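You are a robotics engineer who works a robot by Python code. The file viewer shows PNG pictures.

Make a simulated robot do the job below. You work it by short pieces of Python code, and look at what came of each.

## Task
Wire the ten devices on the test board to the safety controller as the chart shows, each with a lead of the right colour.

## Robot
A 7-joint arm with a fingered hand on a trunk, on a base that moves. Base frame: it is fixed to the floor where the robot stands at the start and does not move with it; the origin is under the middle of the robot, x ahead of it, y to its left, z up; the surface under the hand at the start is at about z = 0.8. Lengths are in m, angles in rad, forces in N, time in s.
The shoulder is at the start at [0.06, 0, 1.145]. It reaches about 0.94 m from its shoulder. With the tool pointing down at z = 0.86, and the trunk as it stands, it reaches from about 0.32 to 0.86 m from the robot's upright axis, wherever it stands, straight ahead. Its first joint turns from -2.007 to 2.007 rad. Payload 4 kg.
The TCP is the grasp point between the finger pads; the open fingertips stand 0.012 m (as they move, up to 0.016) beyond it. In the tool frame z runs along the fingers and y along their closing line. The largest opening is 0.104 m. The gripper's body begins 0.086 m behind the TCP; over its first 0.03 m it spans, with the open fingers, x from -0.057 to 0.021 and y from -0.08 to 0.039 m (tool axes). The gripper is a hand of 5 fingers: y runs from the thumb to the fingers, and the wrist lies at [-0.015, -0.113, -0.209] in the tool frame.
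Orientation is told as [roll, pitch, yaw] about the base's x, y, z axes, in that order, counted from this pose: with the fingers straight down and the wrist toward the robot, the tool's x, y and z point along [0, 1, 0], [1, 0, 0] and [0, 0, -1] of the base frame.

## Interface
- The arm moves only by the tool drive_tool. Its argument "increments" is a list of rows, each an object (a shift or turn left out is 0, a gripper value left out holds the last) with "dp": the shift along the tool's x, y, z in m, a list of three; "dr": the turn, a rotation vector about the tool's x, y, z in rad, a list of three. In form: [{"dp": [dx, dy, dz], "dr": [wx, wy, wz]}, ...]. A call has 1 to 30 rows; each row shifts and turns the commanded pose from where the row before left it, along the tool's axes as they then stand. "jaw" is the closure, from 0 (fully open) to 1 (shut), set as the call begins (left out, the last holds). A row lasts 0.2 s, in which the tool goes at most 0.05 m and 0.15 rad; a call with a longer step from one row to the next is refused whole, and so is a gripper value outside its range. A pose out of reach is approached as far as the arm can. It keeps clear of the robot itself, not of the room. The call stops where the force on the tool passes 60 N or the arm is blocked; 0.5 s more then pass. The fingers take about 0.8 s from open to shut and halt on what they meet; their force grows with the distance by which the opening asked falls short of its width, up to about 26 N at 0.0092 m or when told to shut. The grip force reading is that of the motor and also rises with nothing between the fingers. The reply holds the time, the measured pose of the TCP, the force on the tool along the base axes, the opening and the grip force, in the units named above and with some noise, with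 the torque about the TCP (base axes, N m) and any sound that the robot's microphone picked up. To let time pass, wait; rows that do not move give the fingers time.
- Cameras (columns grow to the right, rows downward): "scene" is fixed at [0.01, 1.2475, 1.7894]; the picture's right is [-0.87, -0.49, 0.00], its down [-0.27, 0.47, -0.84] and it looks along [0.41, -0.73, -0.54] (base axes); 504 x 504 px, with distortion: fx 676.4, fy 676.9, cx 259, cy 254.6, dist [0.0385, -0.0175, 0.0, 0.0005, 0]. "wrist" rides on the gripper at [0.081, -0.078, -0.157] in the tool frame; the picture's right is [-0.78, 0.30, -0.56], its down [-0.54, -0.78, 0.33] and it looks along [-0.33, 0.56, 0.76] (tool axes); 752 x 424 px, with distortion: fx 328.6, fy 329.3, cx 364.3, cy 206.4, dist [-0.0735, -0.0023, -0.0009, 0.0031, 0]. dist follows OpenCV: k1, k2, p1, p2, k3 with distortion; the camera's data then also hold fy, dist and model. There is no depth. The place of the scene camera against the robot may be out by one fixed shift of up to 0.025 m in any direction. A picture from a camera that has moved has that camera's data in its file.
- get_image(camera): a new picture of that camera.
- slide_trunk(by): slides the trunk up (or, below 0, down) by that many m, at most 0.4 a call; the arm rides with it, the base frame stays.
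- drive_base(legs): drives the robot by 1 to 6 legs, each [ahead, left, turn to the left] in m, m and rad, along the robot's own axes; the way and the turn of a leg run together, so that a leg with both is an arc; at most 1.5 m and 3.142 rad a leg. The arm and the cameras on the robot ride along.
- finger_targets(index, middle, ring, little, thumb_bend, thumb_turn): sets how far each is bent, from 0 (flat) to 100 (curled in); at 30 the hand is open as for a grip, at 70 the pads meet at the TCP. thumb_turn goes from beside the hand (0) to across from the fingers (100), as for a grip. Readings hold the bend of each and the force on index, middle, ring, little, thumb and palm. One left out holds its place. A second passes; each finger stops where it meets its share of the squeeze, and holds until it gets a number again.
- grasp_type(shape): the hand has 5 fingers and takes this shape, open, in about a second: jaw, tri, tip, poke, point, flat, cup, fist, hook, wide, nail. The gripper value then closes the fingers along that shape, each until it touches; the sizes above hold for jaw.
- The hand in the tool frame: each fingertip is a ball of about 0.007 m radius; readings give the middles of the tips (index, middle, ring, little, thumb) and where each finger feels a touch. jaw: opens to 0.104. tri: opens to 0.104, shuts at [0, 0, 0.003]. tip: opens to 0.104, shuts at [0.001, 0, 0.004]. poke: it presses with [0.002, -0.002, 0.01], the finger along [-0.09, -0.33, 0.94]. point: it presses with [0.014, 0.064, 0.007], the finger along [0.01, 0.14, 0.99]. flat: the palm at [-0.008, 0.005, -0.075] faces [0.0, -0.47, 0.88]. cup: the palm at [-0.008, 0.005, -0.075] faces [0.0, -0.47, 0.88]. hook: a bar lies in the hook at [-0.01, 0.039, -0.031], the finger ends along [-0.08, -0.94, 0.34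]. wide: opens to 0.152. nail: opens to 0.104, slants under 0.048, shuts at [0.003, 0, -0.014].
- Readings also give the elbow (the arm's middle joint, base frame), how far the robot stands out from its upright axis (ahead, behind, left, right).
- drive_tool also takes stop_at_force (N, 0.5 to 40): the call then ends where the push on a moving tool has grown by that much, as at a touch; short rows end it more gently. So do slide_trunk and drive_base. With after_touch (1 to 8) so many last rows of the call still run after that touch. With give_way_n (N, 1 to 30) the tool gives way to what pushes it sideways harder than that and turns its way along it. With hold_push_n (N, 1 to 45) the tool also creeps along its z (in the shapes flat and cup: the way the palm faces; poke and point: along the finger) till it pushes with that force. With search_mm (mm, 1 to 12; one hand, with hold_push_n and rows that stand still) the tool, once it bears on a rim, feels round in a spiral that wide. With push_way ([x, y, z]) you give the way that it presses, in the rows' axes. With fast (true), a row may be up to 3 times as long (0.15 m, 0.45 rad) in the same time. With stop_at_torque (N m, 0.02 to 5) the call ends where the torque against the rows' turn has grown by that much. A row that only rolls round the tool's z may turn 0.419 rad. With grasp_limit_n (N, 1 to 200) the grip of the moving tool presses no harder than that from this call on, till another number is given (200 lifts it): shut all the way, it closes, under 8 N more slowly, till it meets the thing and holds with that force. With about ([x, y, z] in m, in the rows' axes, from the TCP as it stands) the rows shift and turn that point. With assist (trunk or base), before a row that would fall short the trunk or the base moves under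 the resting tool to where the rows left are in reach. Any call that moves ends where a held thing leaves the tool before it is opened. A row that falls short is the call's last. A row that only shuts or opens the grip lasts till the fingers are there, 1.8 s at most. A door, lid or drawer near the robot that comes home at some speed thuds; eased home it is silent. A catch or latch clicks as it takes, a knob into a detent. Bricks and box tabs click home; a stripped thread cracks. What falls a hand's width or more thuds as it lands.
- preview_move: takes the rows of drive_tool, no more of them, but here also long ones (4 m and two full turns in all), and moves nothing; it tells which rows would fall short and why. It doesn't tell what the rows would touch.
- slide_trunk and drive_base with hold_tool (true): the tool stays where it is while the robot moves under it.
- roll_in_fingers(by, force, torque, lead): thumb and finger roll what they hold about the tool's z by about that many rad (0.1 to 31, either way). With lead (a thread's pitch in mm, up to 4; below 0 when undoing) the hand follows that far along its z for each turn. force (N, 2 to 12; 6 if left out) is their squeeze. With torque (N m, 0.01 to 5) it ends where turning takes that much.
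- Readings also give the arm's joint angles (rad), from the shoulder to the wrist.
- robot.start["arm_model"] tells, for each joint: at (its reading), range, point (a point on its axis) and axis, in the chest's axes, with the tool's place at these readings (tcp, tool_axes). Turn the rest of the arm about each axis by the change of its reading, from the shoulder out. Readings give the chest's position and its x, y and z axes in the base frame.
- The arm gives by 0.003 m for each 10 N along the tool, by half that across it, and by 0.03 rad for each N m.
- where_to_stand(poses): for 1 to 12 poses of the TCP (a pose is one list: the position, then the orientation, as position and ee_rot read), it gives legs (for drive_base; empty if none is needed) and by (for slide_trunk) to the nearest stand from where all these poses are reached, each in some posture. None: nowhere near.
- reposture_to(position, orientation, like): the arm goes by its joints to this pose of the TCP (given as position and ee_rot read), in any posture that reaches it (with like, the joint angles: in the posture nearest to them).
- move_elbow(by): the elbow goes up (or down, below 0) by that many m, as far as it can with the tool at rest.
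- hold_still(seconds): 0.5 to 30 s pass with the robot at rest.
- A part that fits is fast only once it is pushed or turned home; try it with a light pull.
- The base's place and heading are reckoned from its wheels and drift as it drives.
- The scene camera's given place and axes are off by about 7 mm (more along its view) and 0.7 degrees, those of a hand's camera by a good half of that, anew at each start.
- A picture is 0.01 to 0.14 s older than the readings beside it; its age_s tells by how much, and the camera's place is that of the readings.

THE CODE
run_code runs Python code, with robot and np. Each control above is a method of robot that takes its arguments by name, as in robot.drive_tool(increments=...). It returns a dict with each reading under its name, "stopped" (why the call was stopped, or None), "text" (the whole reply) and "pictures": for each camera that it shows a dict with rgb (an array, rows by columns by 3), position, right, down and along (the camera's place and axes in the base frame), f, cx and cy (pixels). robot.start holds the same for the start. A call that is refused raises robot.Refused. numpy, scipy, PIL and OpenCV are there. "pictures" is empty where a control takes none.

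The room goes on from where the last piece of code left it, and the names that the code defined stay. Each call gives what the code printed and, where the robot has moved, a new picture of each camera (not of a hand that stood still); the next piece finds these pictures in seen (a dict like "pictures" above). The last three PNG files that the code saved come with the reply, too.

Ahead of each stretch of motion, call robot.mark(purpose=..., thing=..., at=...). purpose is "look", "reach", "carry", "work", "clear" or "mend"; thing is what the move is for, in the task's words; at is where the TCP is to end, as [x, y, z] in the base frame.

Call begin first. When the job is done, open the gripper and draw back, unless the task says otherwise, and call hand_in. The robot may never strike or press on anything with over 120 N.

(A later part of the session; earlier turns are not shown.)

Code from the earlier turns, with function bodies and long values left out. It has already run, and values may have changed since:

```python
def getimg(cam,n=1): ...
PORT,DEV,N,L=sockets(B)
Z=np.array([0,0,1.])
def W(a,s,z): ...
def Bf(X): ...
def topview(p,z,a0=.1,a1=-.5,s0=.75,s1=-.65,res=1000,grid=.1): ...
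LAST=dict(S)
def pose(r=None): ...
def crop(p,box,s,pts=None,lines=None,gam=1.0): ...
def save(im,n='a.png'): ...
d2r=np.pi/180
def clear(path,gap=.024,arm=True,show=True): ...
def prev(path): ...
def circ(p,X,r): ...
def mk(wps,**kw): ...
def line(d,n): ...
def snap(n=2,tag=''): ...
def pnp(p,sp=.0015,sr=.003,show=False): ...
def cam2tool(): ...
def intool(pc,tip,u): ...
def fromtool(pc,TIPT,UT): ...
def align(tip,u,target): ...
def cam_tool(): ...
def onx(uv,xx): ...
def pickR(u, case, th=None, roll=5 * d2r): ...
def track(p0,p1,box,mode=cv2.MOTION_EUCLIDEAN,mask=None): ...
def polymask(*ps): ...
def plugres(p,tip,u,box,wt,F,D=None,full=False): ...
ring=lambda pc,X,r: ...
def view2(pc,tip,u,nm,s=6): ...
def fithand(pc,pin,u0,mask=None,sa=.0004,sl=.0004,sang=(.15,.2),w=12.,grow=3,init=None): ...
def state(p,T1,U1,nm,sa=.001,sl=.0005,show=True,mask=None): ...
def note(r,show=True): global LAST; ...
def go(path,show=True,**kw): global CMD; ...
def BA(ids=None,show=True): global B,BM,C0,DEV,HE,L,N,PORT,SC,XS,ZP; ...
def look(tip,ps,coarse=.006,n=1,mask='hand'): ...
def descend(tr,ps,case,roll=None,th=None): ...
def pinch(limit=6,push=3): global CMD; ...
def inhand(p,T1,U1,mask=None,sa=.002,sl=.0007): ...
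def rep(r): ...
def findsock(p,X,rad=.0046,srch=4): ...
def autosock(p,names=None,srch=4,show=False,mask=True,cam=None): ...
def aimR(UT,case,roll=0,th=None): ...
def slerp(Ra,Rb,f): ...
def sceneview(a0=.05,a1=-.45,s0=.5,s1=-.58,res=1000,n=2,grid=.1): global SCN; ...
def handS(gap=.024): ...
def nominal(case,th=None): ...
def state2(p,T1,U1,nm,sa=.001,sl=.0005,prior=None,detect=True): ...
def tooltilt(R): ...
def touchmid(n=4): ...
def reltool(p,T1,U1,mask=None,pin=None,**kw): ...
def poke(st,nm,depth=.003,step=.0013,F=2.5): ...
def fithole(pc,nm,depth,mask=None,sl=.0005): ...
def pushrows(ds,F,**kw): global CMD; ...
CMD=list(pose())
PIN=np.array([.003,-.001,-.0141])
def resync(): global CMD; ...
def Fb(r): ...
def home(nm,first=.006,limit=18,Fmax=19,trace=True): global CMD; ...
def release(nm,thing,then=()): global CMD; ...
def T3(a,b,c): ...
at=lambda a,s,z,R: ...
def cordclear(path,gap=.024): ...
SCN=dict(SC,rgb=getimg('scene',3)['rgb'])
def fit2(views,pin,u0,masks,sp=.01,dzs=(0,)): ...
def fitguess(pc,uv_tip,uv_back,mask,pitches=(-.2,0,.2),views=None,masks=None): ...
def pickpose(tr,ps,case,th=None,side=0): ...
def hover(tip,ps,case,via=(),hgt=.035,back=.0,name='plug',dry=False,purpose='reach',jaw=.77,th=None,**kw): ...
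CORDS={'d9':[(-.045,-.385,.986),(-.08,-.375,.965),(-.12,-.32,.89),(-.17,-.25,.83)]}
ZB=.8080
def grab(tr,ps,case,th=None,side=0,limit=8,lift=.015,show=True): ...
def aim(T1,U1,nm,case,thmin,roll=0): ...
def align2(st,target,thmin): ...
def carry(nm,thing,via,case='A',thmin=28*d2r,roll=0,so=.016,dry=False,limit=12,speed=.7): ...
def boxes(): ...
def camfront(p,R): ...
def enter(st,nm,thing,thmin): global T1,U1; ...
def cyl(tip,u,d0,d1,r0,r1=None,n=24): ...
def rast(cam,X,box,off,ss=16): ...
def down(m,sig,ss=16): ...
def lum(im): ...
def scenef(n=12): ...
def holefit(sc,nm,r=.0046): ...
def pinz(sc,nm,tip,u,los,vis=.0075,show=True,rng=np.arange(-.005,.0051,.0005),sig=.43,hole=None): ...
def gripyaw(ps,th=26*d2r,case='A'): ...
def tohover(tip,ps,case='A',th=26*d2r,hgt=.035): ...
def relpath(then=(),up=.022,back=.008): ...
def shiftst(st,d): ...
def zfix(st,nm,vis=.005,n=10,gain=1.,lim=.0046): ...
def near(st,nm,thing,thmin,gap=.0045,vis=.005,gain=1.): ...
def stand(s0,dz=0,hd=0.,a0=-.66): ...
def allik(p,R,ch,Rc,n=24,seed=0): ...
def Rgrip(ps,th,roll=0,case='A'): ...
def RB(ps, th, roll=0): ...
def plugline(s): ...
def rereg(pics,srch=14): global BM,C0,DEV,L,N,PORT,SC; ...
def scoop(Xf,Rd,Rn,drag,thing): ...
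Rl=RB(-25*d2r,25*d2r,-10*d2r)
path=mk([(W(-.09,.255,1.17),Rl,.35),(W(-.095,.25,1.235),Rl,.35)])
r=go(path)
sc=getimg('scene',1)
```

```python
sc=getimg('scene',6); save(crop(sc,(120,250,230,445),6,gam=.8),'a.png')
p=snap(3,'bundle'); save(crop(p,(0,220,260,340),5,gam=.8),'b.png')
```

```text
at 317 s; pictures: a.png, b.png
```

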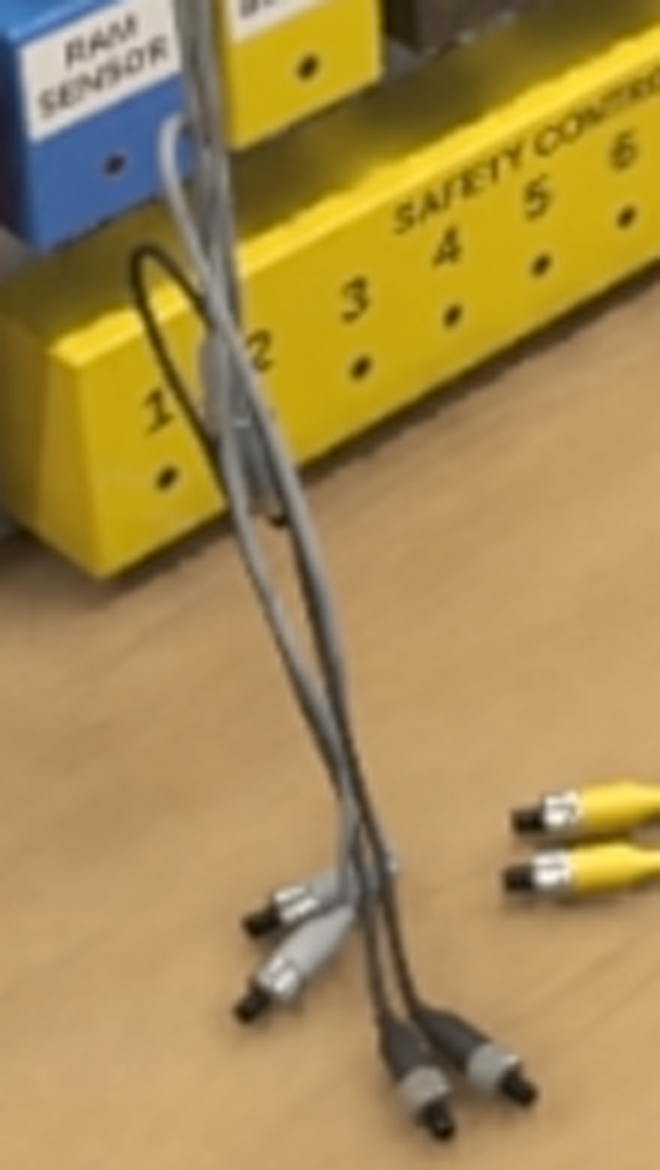

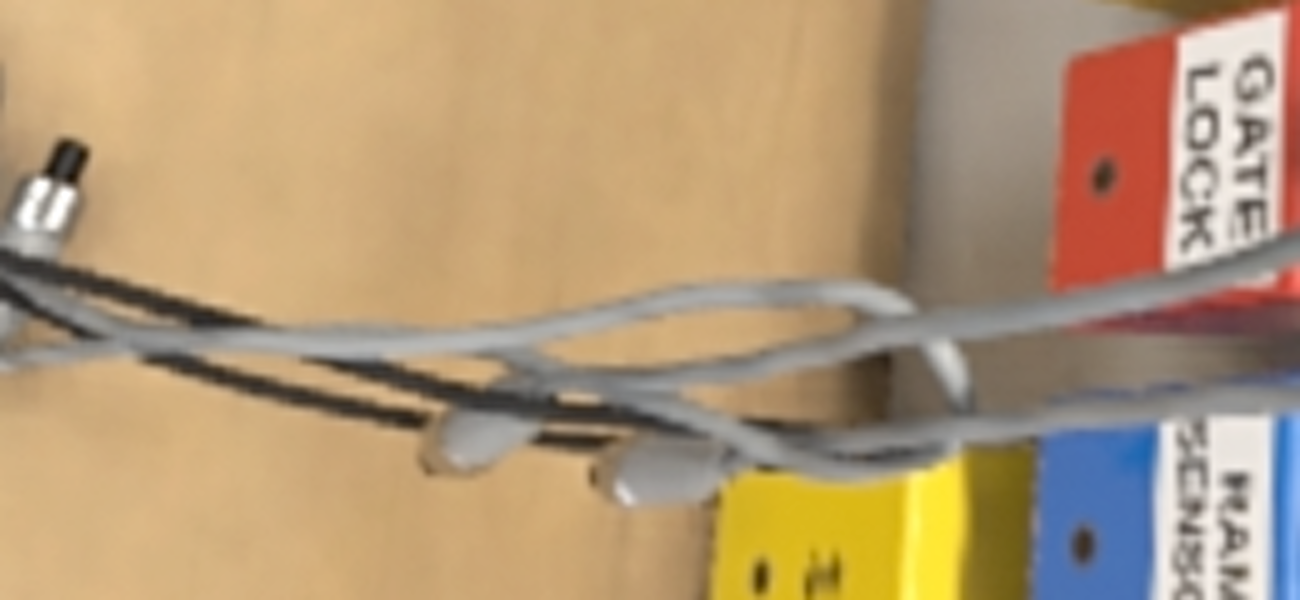

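```python
Rl=RB(-25*d2r,22*d2r,0*d2r)
path=mk([(W(-.10,.19,1.29),Rl,.35),(W(-.11,.10,1.33),Rl,.35)]); clear(path,0); prev(path)
r=go(path); rep(r)
sc=getimg('scene',1); save(crop(sc,(80,90,300,460),3,gam=.9),'a.png')
```

```text
rows 15 near(d,row,sphere/52): {} ik 0.0 q [-0.78  0.4  -0.75  1.08 -2.64 -1.05  2.21]
preview: every row is in reach
fingertips at the last pose, as now bent (base frame): [[0.646, 0.301, 1.338], [0.638, 0.299, 1.386], [0.648, 0.289, 1.398], [0.655, 0.283, 1.407], [0.639, 0.29, 1.342]]
t 320.9 B [-107.5  101.5 1329.9] F [ 0.1 -1.1 -0.3] gap 0.0 ff [0.1, 0.0, 0.0, 0.1, 0.0]  
   off by [ 2.5  1.5 -0.1] mm 0.009 rad q [-1.025, 0.761, -1.63, 1.066, -1.878, -1.363, 1.957]
      tips [  5.4   4.  -13.2   2.9  -9.4 -14.5]
at 321 s; pictures: scene, wrist, a.png
```

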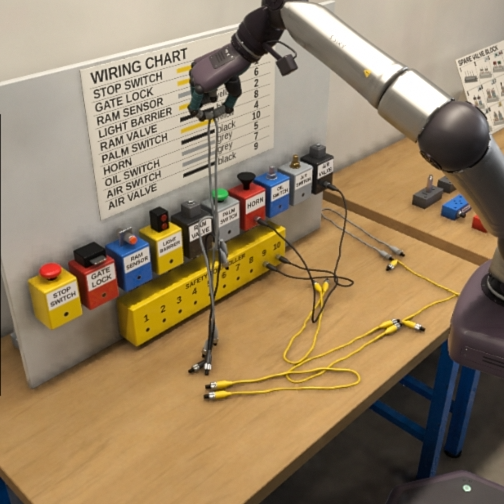

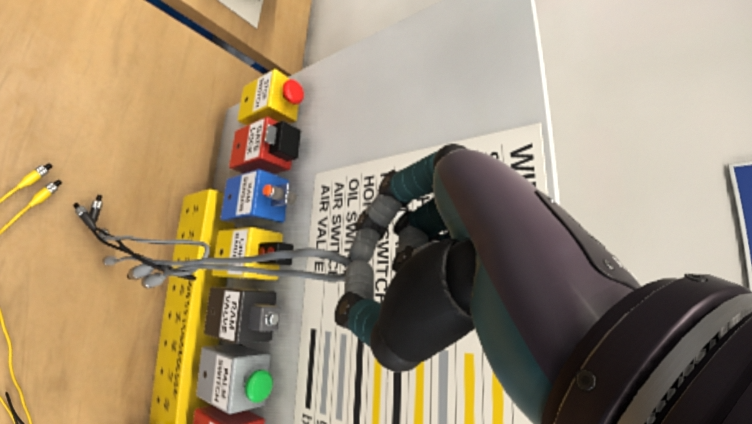

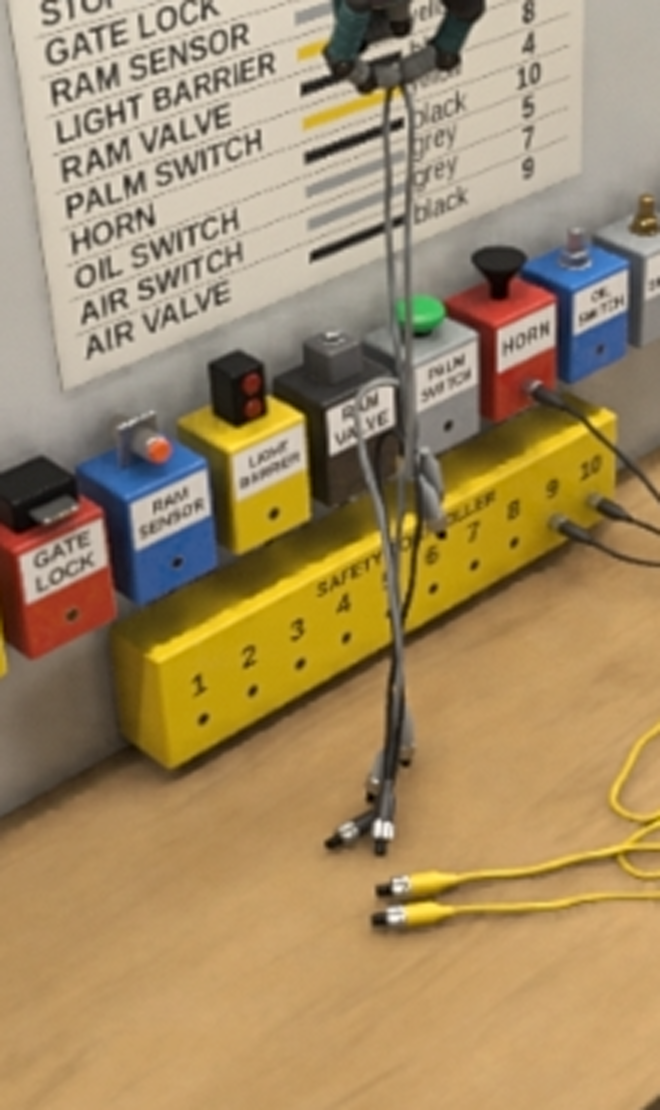

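```python
sc=getimg('scene',8); save(np.concatenate([crop(sc,(180,200,245,300),10,gam=.8),crop(sc,(170,290,235,390),10,gam=.8)],1),'a.png')
p=snap(3,'bundle'); save(crop(p,(60,180,240,310),7,gam=.8),'b.png')
```

```text
at 324 s; pictures: a.png, b.png
```

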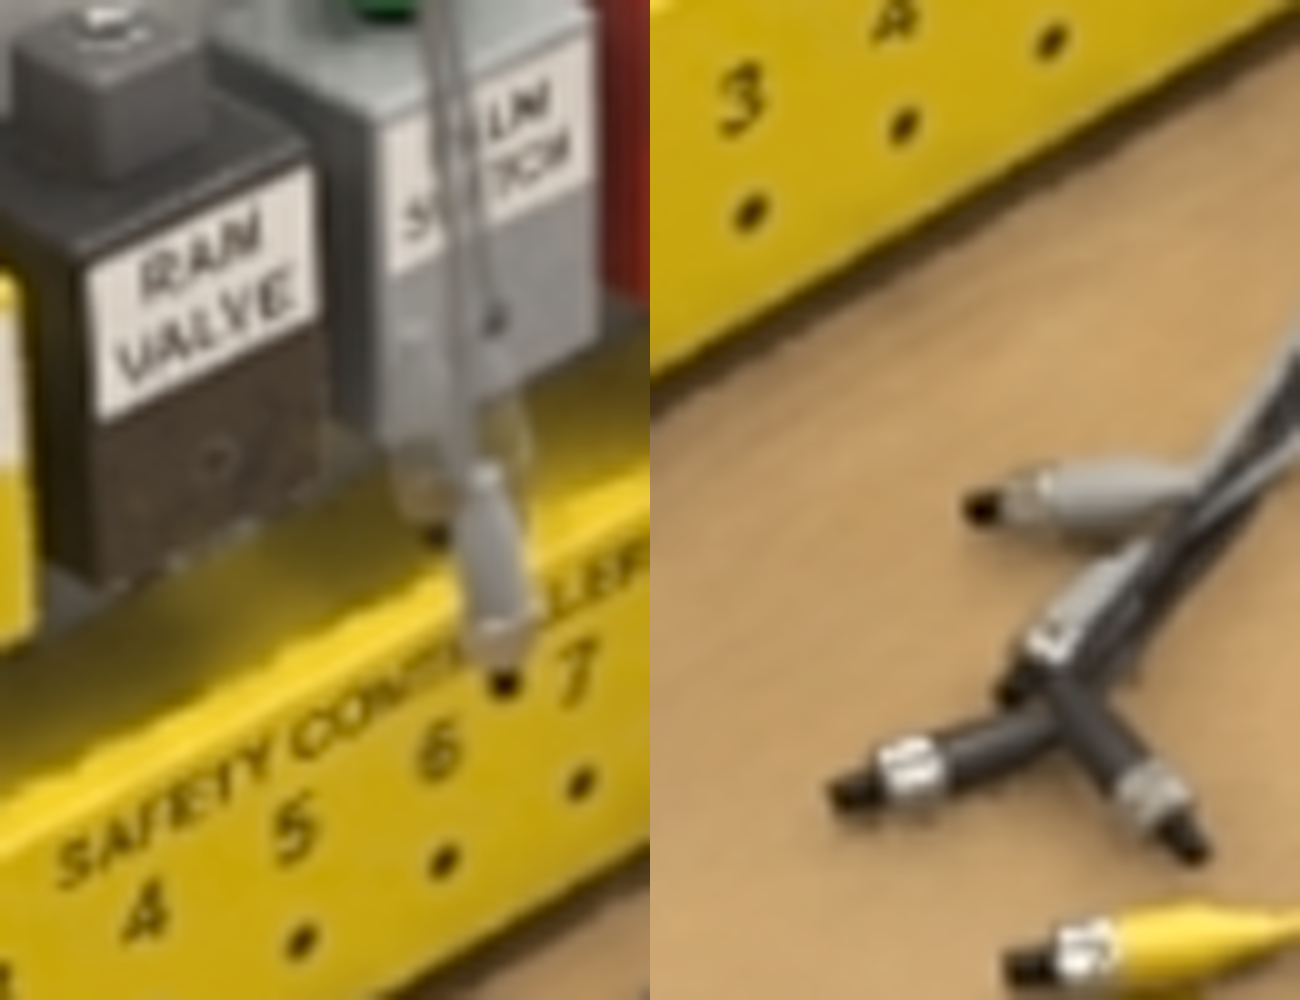

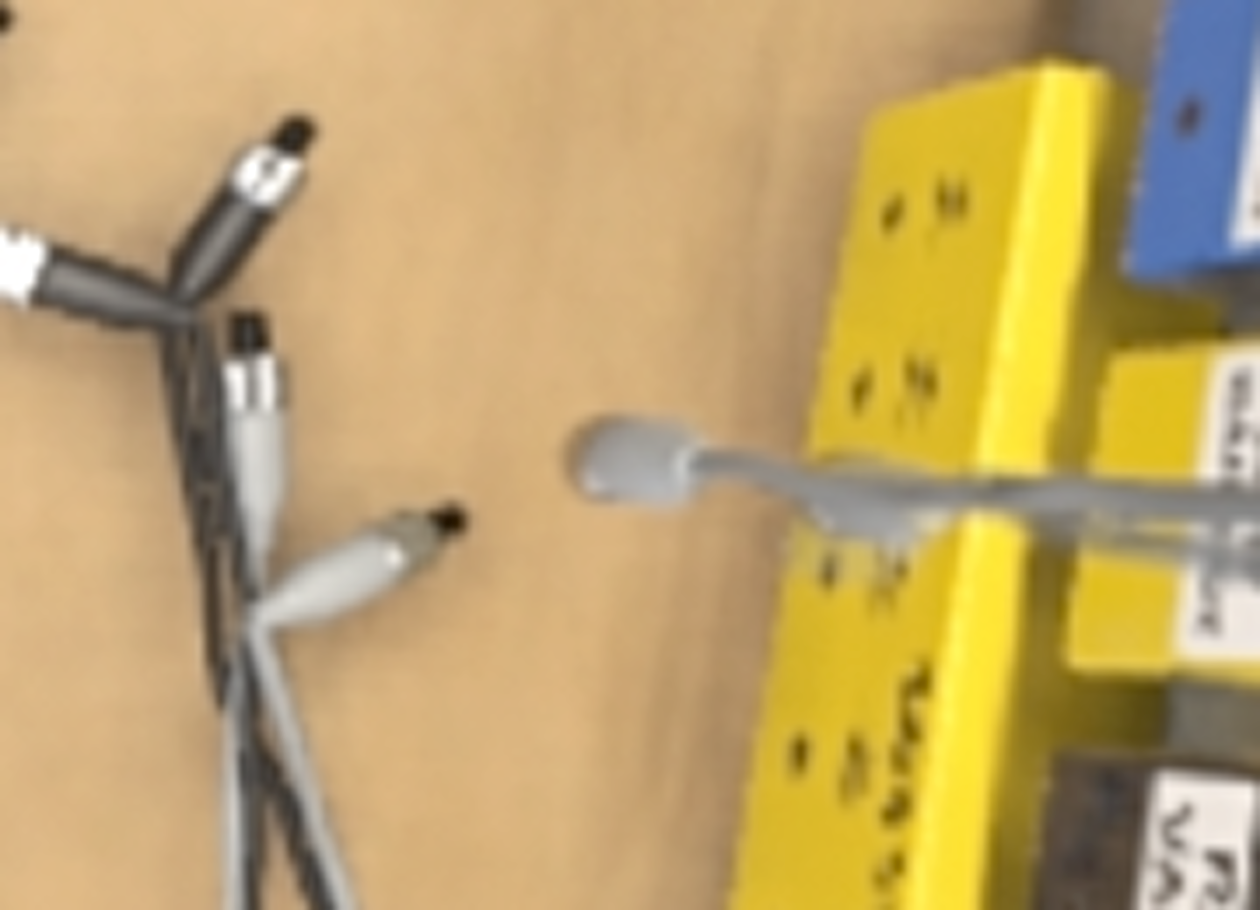

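```python
save(sceneview(a0=.08,a1=-.48,s0=.6,s1=-.35,res=1400,n=6,grid=.05),'a.png')
save(crop(SCN['rgb'],(170,250,330,400),7,gam=.85),'b.png')
p=snap(3,'fallen'); autosock(p); pc=pnp(p,show=True); save(topview(pc,.805,a0=.02,a1=-.25,s0=.25,s1=-.25,res=2600,grid=.05),'c.png')
```

```text
pnp 11 shift [ 0.63 -2.58 -3.19] turn [ 0.5 -1.   1.6] rms px 0.09
at 329 s; pictures: a.png, b.png, c.png
```

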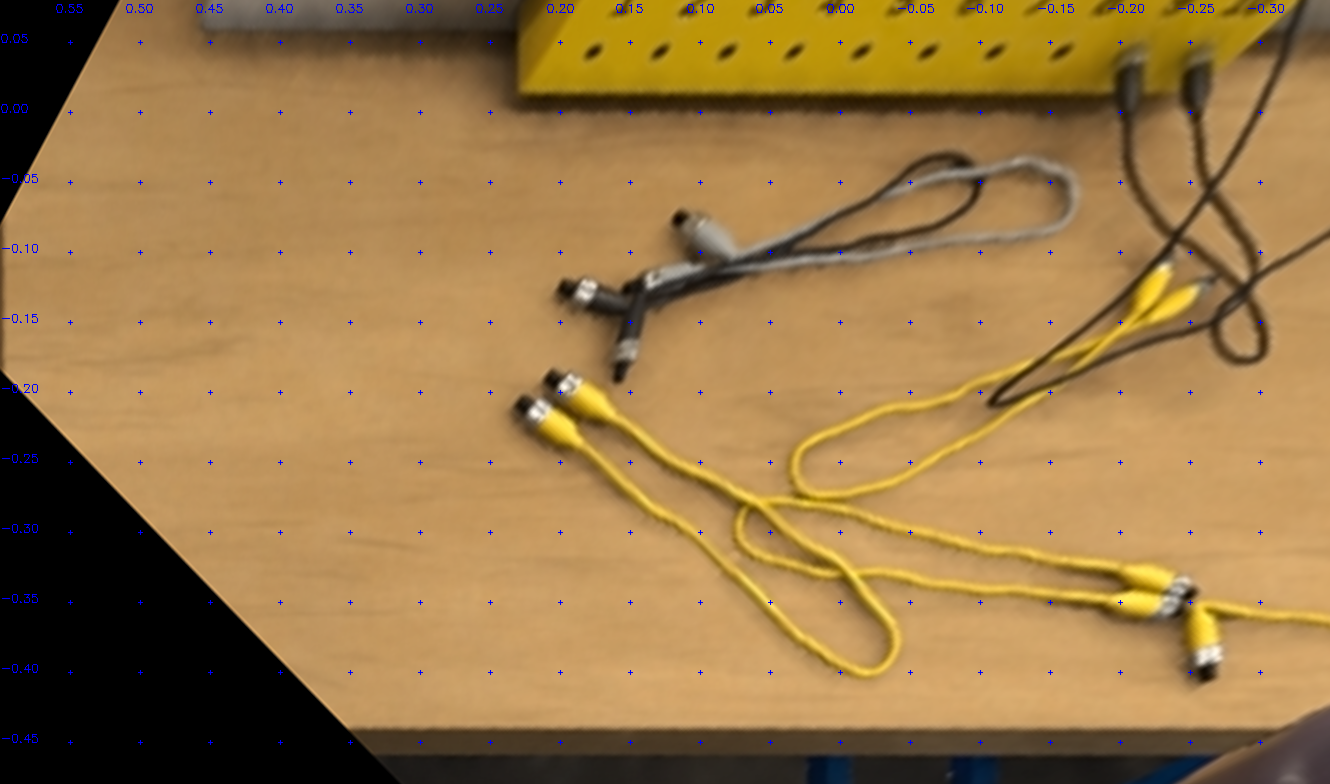

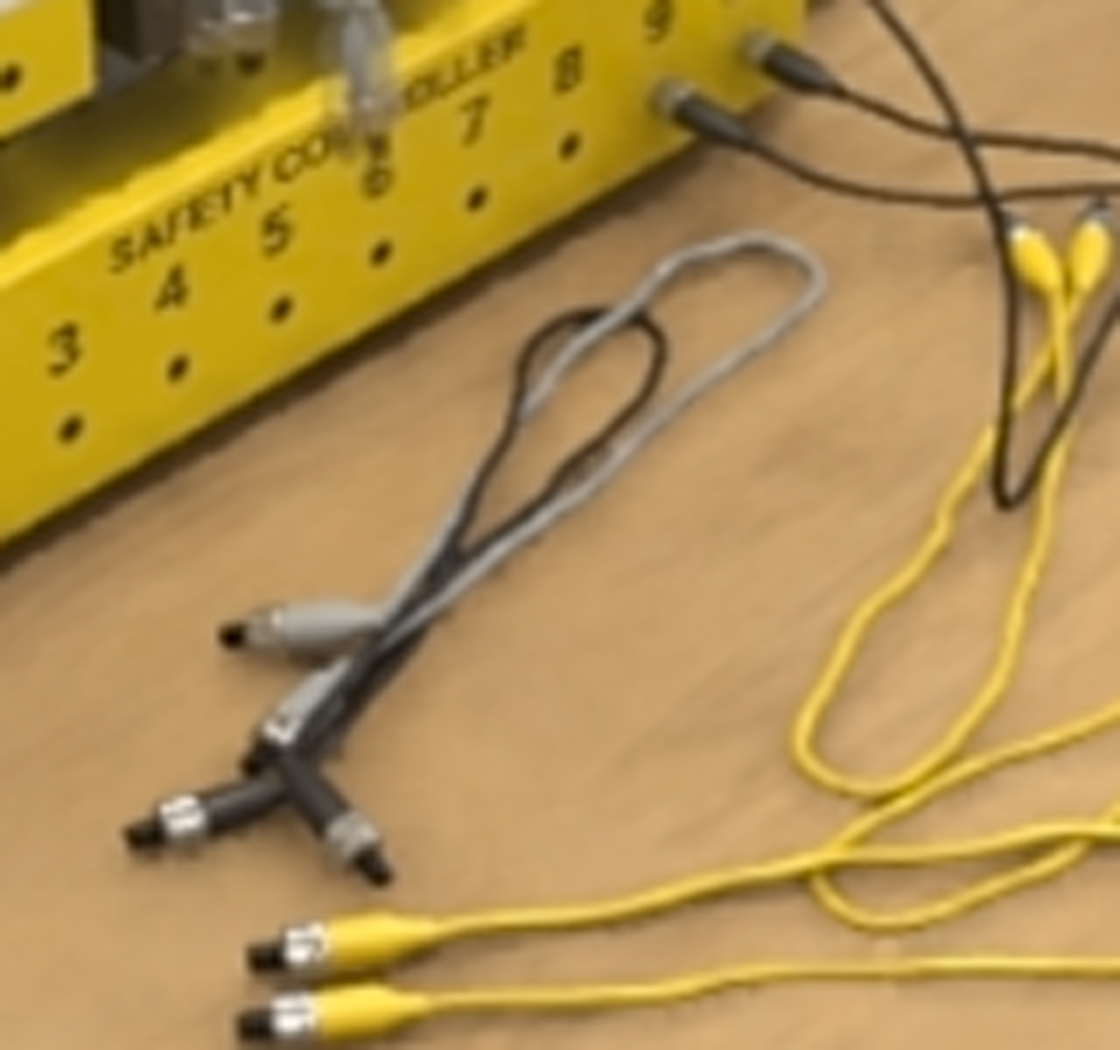

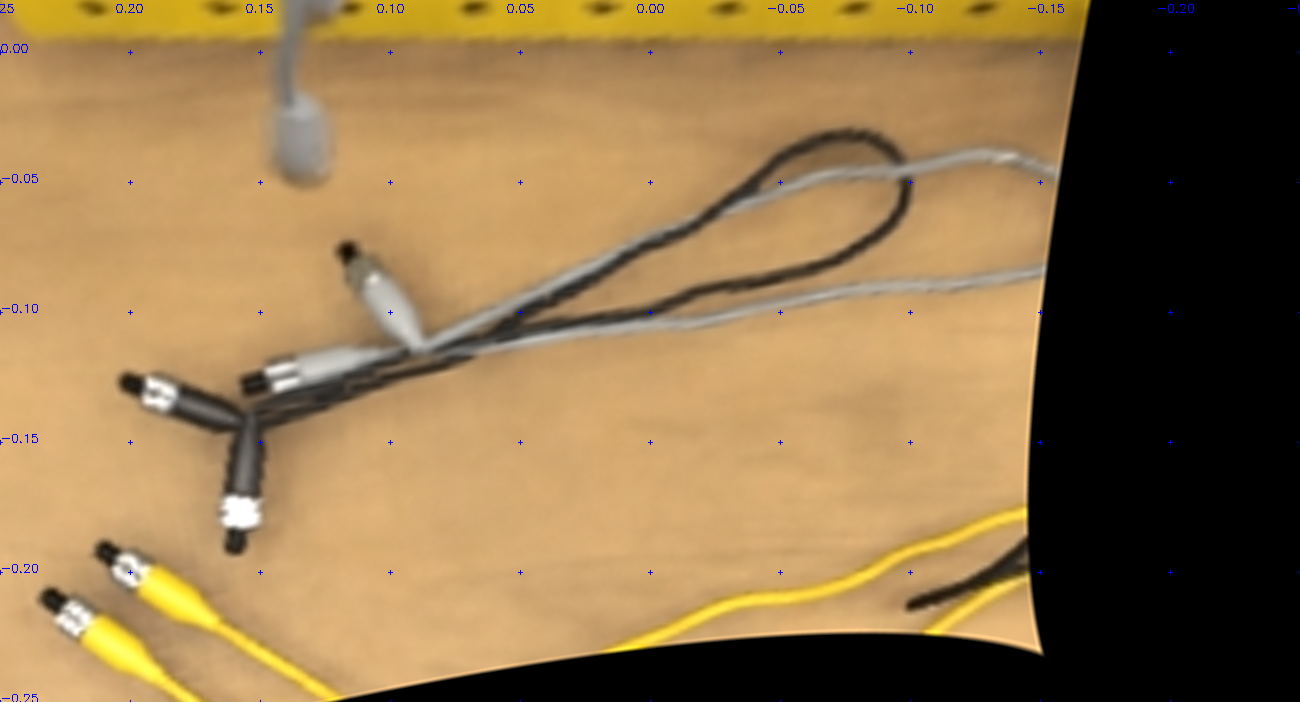

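```python
Rh=RB(0,10*d2r,-10*d2r); Re=RB(0,8*d2r,0)
wp=[(W(-.22,.30,1.25),RB(-10*d2r,15*d2r,-8*d2r),.6),(W(-.325,.47,1.185),Rh,.5),(W(-.33,.50,1.15),Rh,.25),(W(-.332,.47,1.128),Rh,.3),
    (W(-.335,.415,1.105),Rh,.4),(W(-.34,.305,1.065),Rh,.6),(W(-.345,.213,.988),Re,.6),(W(-.35,.152,.88),Re,.6),(W(-.35,.135,.825),Re,.5)]
path=mk(wp); clear(path,0); prev(path[:1]+path[2::2][:30])
robot.mark(purpose='carry',thing='freed grey lead to a clear spot on the table',at=[float(v) for v in wp[-1][0]])
r=go(path); rep(r)
save(sceneview(a0=.0,a1=-.48,s0=.62,s1=-.05,res=1500,n=2,grid=.05),'a.png')
```

```text
rows 52 near(d,row,sphere/52): {} ik 0.0 q [-0.53  0.84 -0.    2.07 -0.83 -0.49  0.05]
preview: every row is in reach
fingertips at the last pose, as now bent (base frame): [[0.419, 0.392, 0.837], [0.425, 0.385, 0.884], [0.44, 0.378, 0.892], [0.451, 0.375, 0.899], [0.419, 0.379, 0.839]]
t 344.8 B [-349.4  135.7  825.1] F [0.  0.  0.5] gap 0.0 ff [0.0, 0.0, 0.1, 0.0, 0.0]  
      tips [  5.4   4.  -13.2   2.9  -9.4 -14.5]
at 345 s; pictures: scene, wrist, a.png
```

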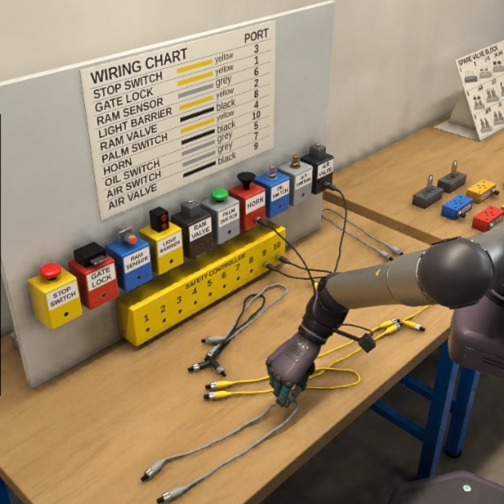

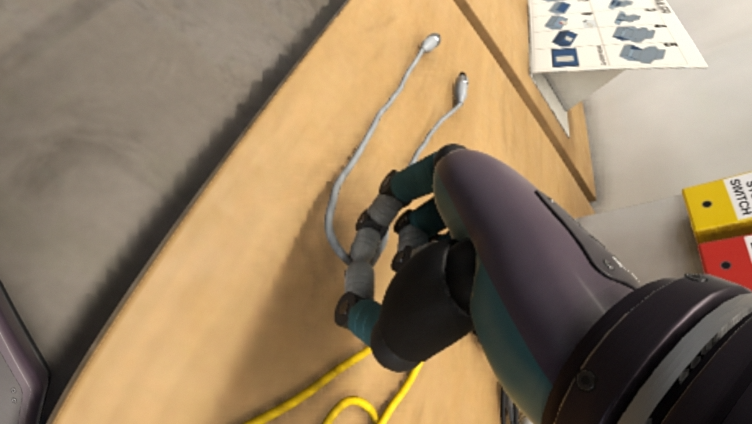

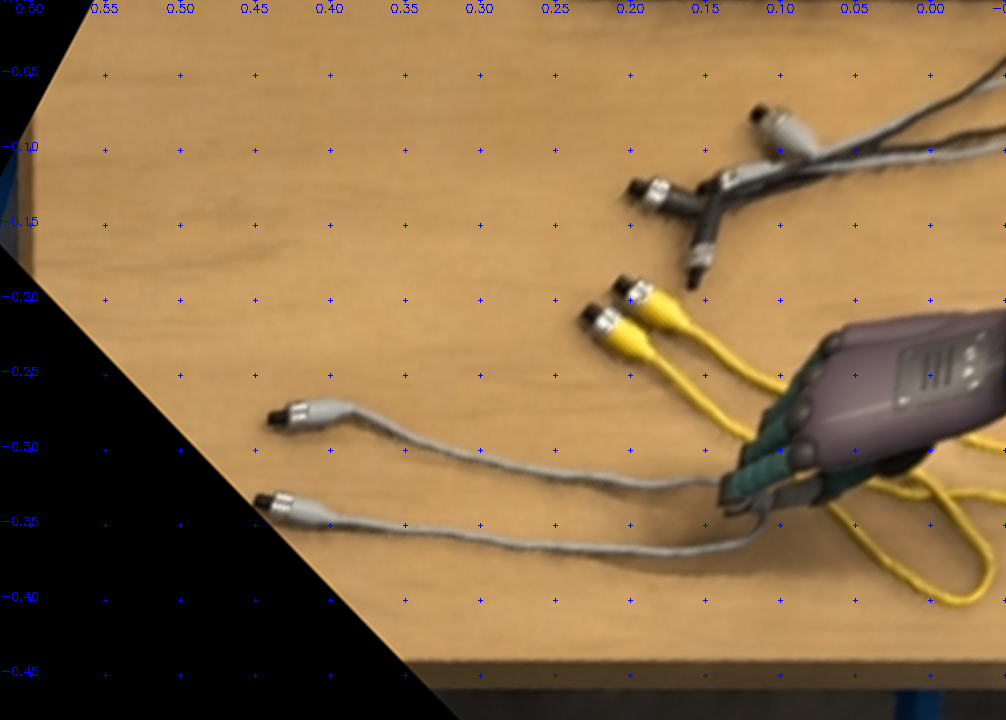

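```python
CORDS['p9']=[(-.045,-.160,.845),(-.07,-.165,.837),(-.095,-.19,.822),(-.12,-.24,.81)]
CORDS['d6']=[(-.045,-.128,.986),(-.10,-.128,.925),(-.16,-.115,.862),(-.22,-.09,.82)]
Rn=RB(-85*d2r,16*d2r); ap=W(-.089,-.110,ZB); pn=ap-Rn@PIN
robot.mark(purpose='clear',thing='grey lead laid on the table',at=[float(v) for v in CMD[0]+Z*.04])
path=[tuple(CMD)]*3+mk([(CMD[0]+Z*.035,CMD[1],.6),(W(-.24,.10,.885),RB(-35*d2r,14*d2r),.9),(W(-.13,.03,.87),RB(-75*d2r,16*d2r),.9)])[1:]
r=go(path,jaw=.72)
p=snap(3,'braid'); autosock(p); pc=pnp(p,show=True); save(topview(pc,.805,a0=.0,a1=-.2,s0=.2,s1=-.2,res=3400,grid=.05),'a.png')
path=mk([(pn+Z*.028,Rn,.6),(pn,Rn,.6)]); clear(path); cordclear(path)
```

```text
t 349.7 B [-127.8   28.6  868.7] F [-0.3  0.4 -0.9] gap 0.0297 ff [0.0, 0.1, 0.1, 0.0, 0.1]  
pnp 5 shift [-0.6  -0.06 -0.29] turn [ 0.  -0.8 -0.6] rms px 0.09
rows 10 near(d,row,sphere/52): {'table': (0.0, 10, 0), 'p9': (0.008, 10, 28)} ik 0.0 q [-0.67  1.25 -0.77  1.76 -0.68 -0.22  1.3 ]
   cords {'d6': (-0.015, 9, 44), 'p9': (0.013, 10, 28)}
at 350 s; pictures: scene, wrist, a.png
```

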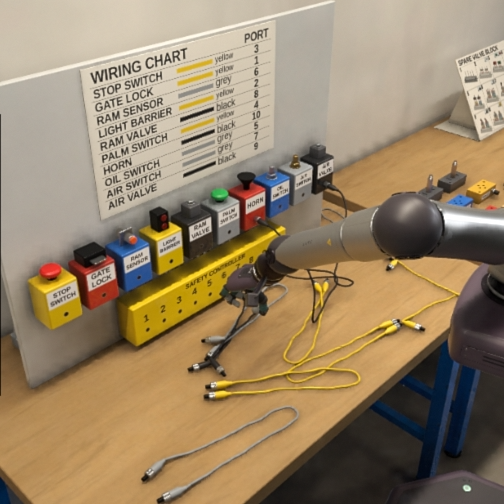

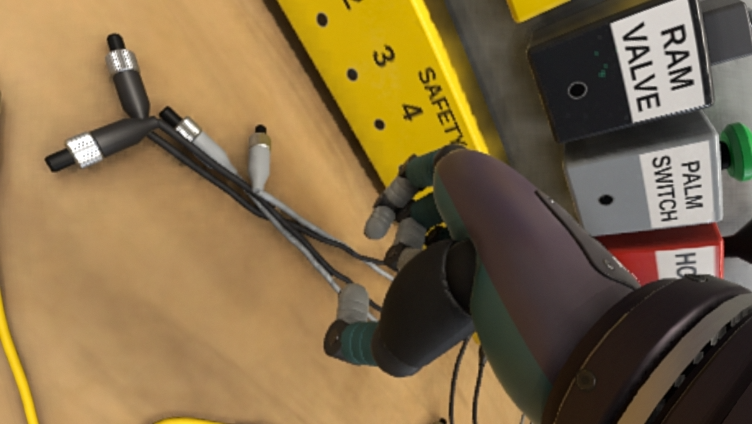

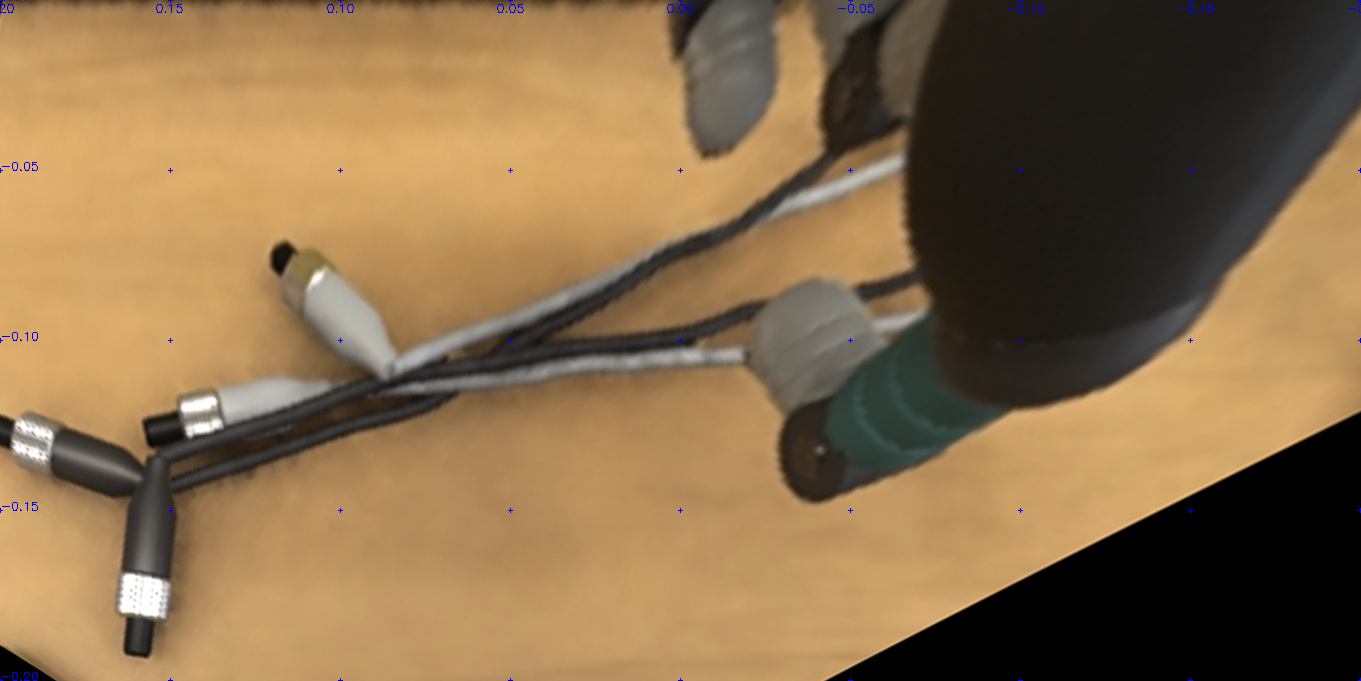

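```python
robot.mark(purpose='reach',thing='free strand of the second grey lead',at=[float(v) for v in pn])
r=go(mk([(pn+Z*.032+L*.03,Rn,.6),(pn+Z*.018,Rn,.4)]),jaw=.82); rep(r)
k2=snap(2,'strand'); autosock(k2); pc=pnp(k2,show=True)
save(topview(pc,.8027,a0=-.02,a1=-.14,s0=-.02,s1=-.18,res=5000,grid=.01),'a.png')
p_,R_=pose(); print([Bf(p_+R_@np.array(LAST['fingertips'][i])) for i in(0,4)])
```

```text
t 352.2 B [ -86.7 -116.   811.2] F [-0.4  0.7 -0.2] gap 0.0181 ff [0.0, 0.0, 0.0, 0.0, 0.0]  
      tips [  2.9  16.5 -12.7   3.5 -17.4 -15.1]
pnp 2 shift [-1.27 -0.16 -0.19] turn [ 0.3  0.6 -0.5] rms px 0.02
[array([-0.0708, -0.1082,  0.8225]), array([-0.1046, -0.1101,  0.8249])]
at 352 s; pictures: scene, wrist, a.png
```

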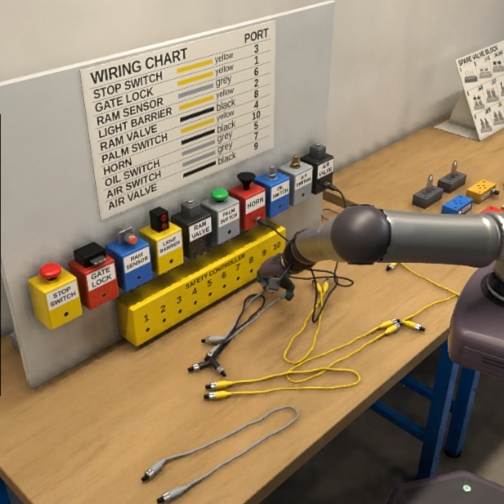

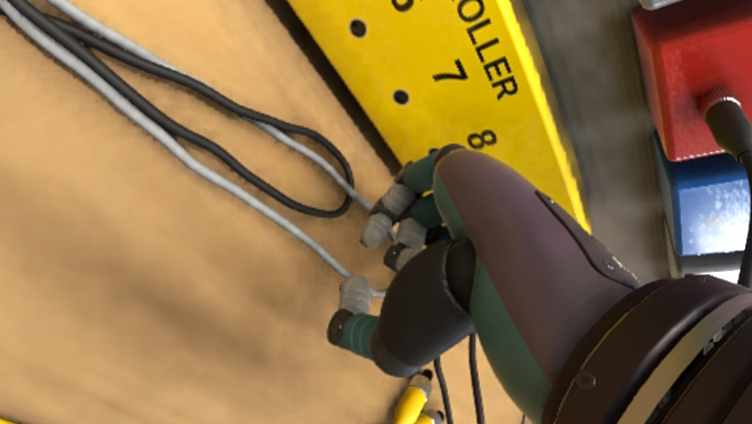

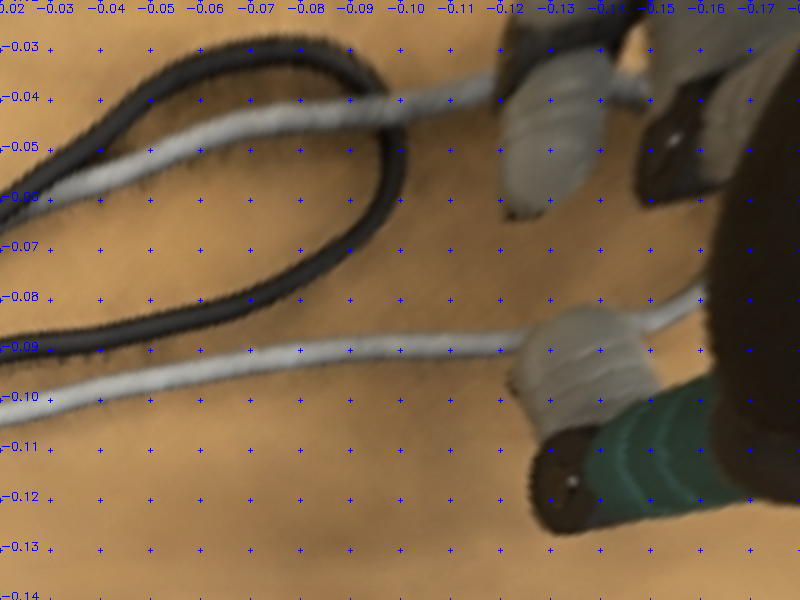

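```python
def pinchcord(ap,Rn):
    pn=ap-Rn@PIN
    r=go(mk([(pn+Z*.002,Rn,.3)]),show=False); dn=[float(v) for v in Rn.T@-Z]
    r=go([tuple(CMD)]*4,hold_push_n=3,push_way=dn); 
    r=go([tuple(CMD)]*8,hold_push_n=3,push_way=dn,jaw=1,grasp_limit_n=5); rep(r)
    ka=snap(1,'shut'); return ka
ka=pinchcord(W(-.087,-.113,ZB),Rn)
r=go(mk([(CMD[0]+Z*.028+L*.008,CMD[1],.35)]),grasp_limit_n=12); rep(r)
kb=snap(1,'lifted'); save(np.concatenate([crop(ka,(270,170,420,330),4,gam=.8),crop(kb,(270,170,420,330),4,gam=.8)],1),'a.png')
```

```text
t 354.6 B [ -84.7 -118.4  795.4] F [ 0.  -0.1  0.8] gap 0.0187 ff [2.7, 0.0, 0.0, 0.0, 0.4]  touch [(0, [6.1, 11.0, -7.3])] 
t 356.7 B [ -84.9 -118.1  796.9] F [ 1.  -0.4  3.7] gap 0.0003 ff [3.2, 0.0, 0.0, 0.0, 0.1]  touch [(0, [7.5, 8.2, -6.0])] 
      tips [  5.    4.8 -13.2   2.4  -8.4 -14. ]
t 358.1 B [ -85.9 -111.6  823.1] F [ 0.2 -0.4 -0.4] gap 0.0003 ff [0.0, 0.0, 0.0, 0.1, 0.0]  
      tips [  3.8   5.1 -13.1   2.4  -8.4 -14. ]
at 358 s; pictures: scene, wrist, a.png
```

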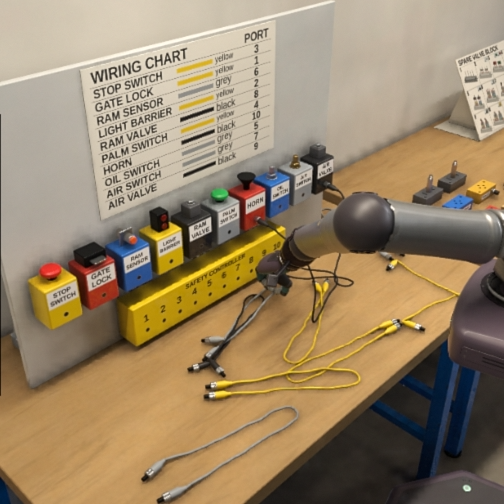

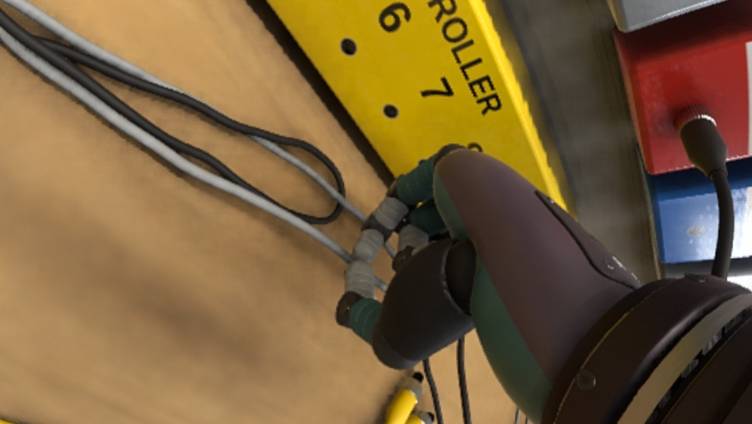

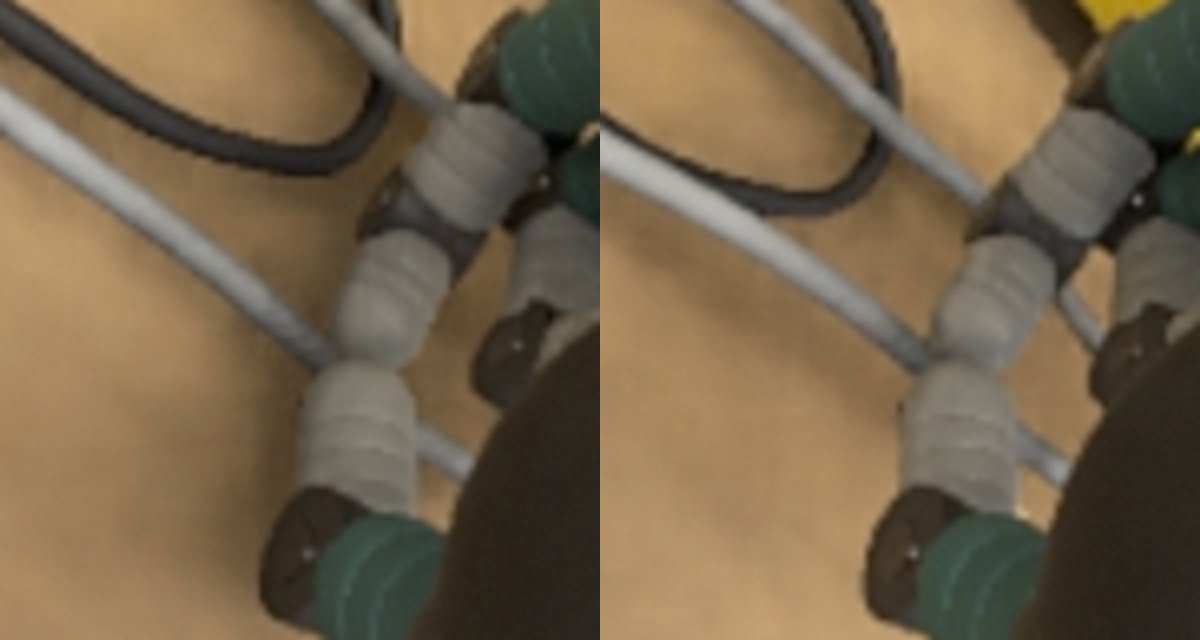

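```python
robot.mark(purpose='work',thing='lift the second grey lead out of the black one',at=[float(v) for v in W(-.15,.3,1.3)])
Rl=RB(-70*d2r,14*d2r)
path=mk([(W(-.105,-.065,.845),Rn,.4),(W(-.12,.0,.95),Rl,.45),(W(-.13,.08,1.06),Rl,.45),(W(-.14,.14,1.12),Rl,.4)]); clear(path,0); prev(path[:31])
r=go(path); rep(r)
sc=getimg('scene',1); save(crop(sc,(130,180,310,400),5,gam=.9),'a.png')
```

```text
rows 26 near(d,row,sphere/52): {} ik 0.0 q [-0.57  0.5  -0.04  1.43 -0.63  0.79  0.72]
preview: every row is in reach
fingertips at the last pose, as now bent (base frame): [[0.634, 0.344, 1.13], [0.627, 0.341, 1.177], [0.626, 0.327, 1.188], [0.625, 0.317, 1.195], [0.62, 0.342, 1.131]]
t 363.7 B [-140.   138.9 1118.2] F [-1.   0.2 -1. ] gap 0.0003 ff [0.0, 0.0, 0.0, 0.1, 0.1]  
      tips [  3.8   5.1 -13.1   2.4  -8.4 -14. ]
at 364 s; pictures: scene, wrist, a.png
```

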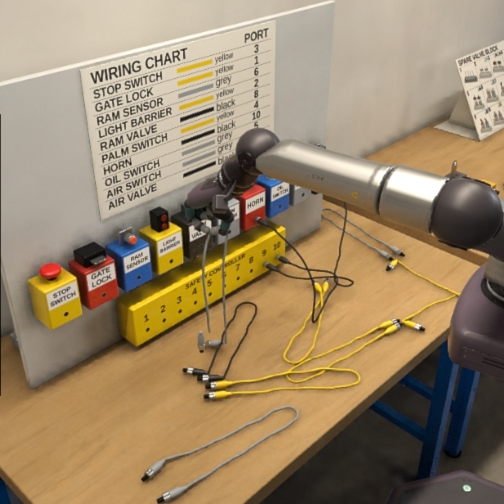

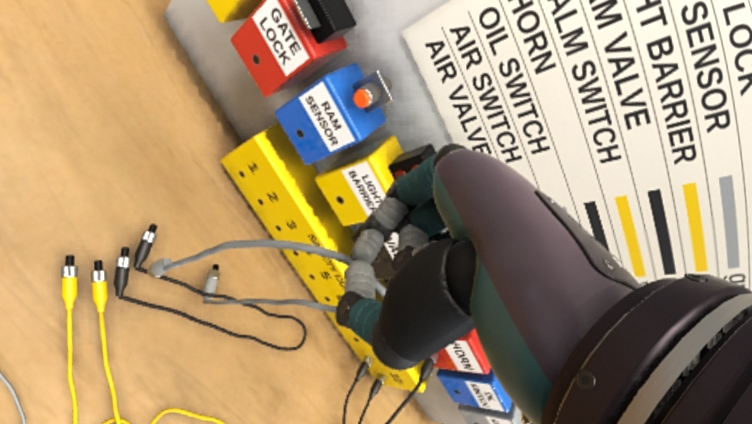

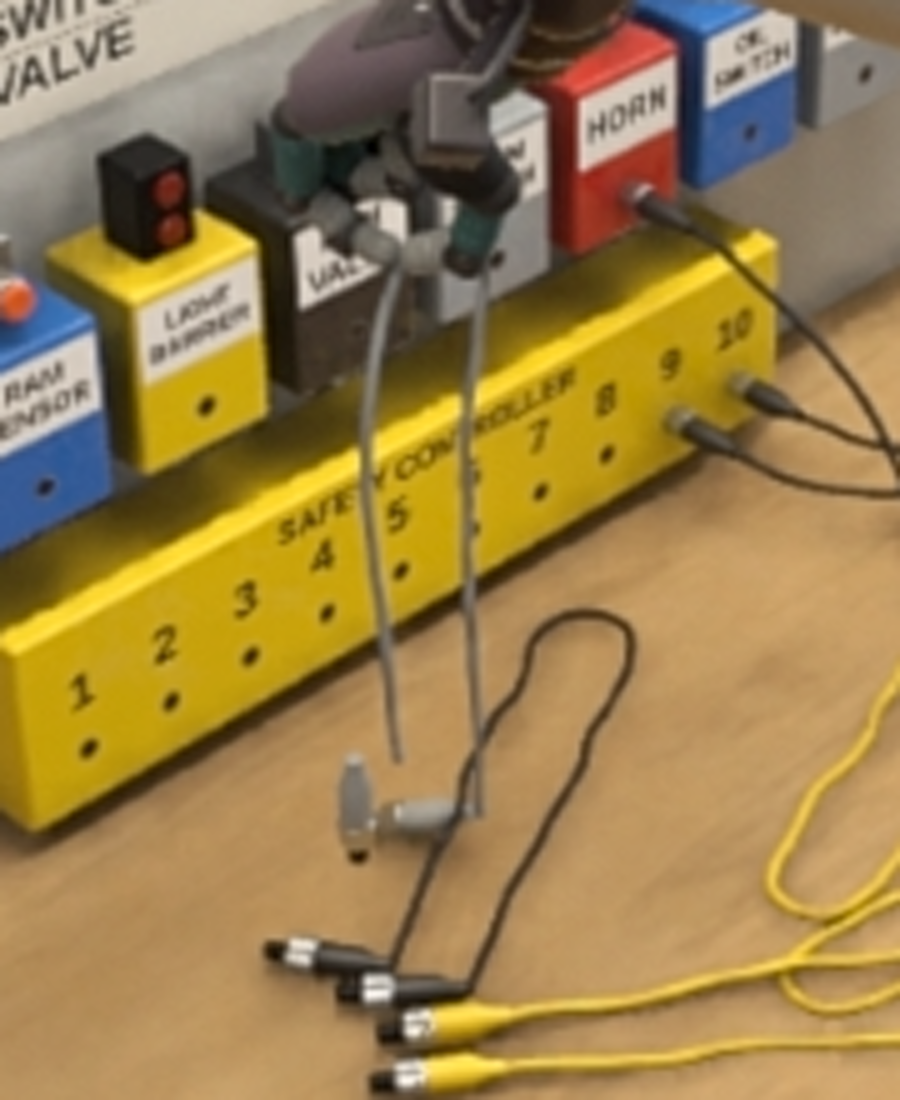

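```python
Rh=RB(-20*d2r,22*d2r,-14*d2r)
wp=[(W(-.135,.12,1.17),Rl,.3),(W(-.135,.14,1.225),Rl,.35)]
path=mk(wp); r=go(path); rep(r)
sc=getimg('scene',1); save(crop(sc,(130,140,310,400),4,gam=.9),'a.png')
```

```text
t 369.5 B [-136.5  138.9 1223.6] F [-0.3  0.4 -0.3] gap 0.0003 ff [0.0, 0.1, 0.0, 0.0, 0.1]  
      tips [  3.8   5.1 -13.1   2.4  -8.4 -14. ]
at 369 s; pictures: scene, wrist, a.png
```

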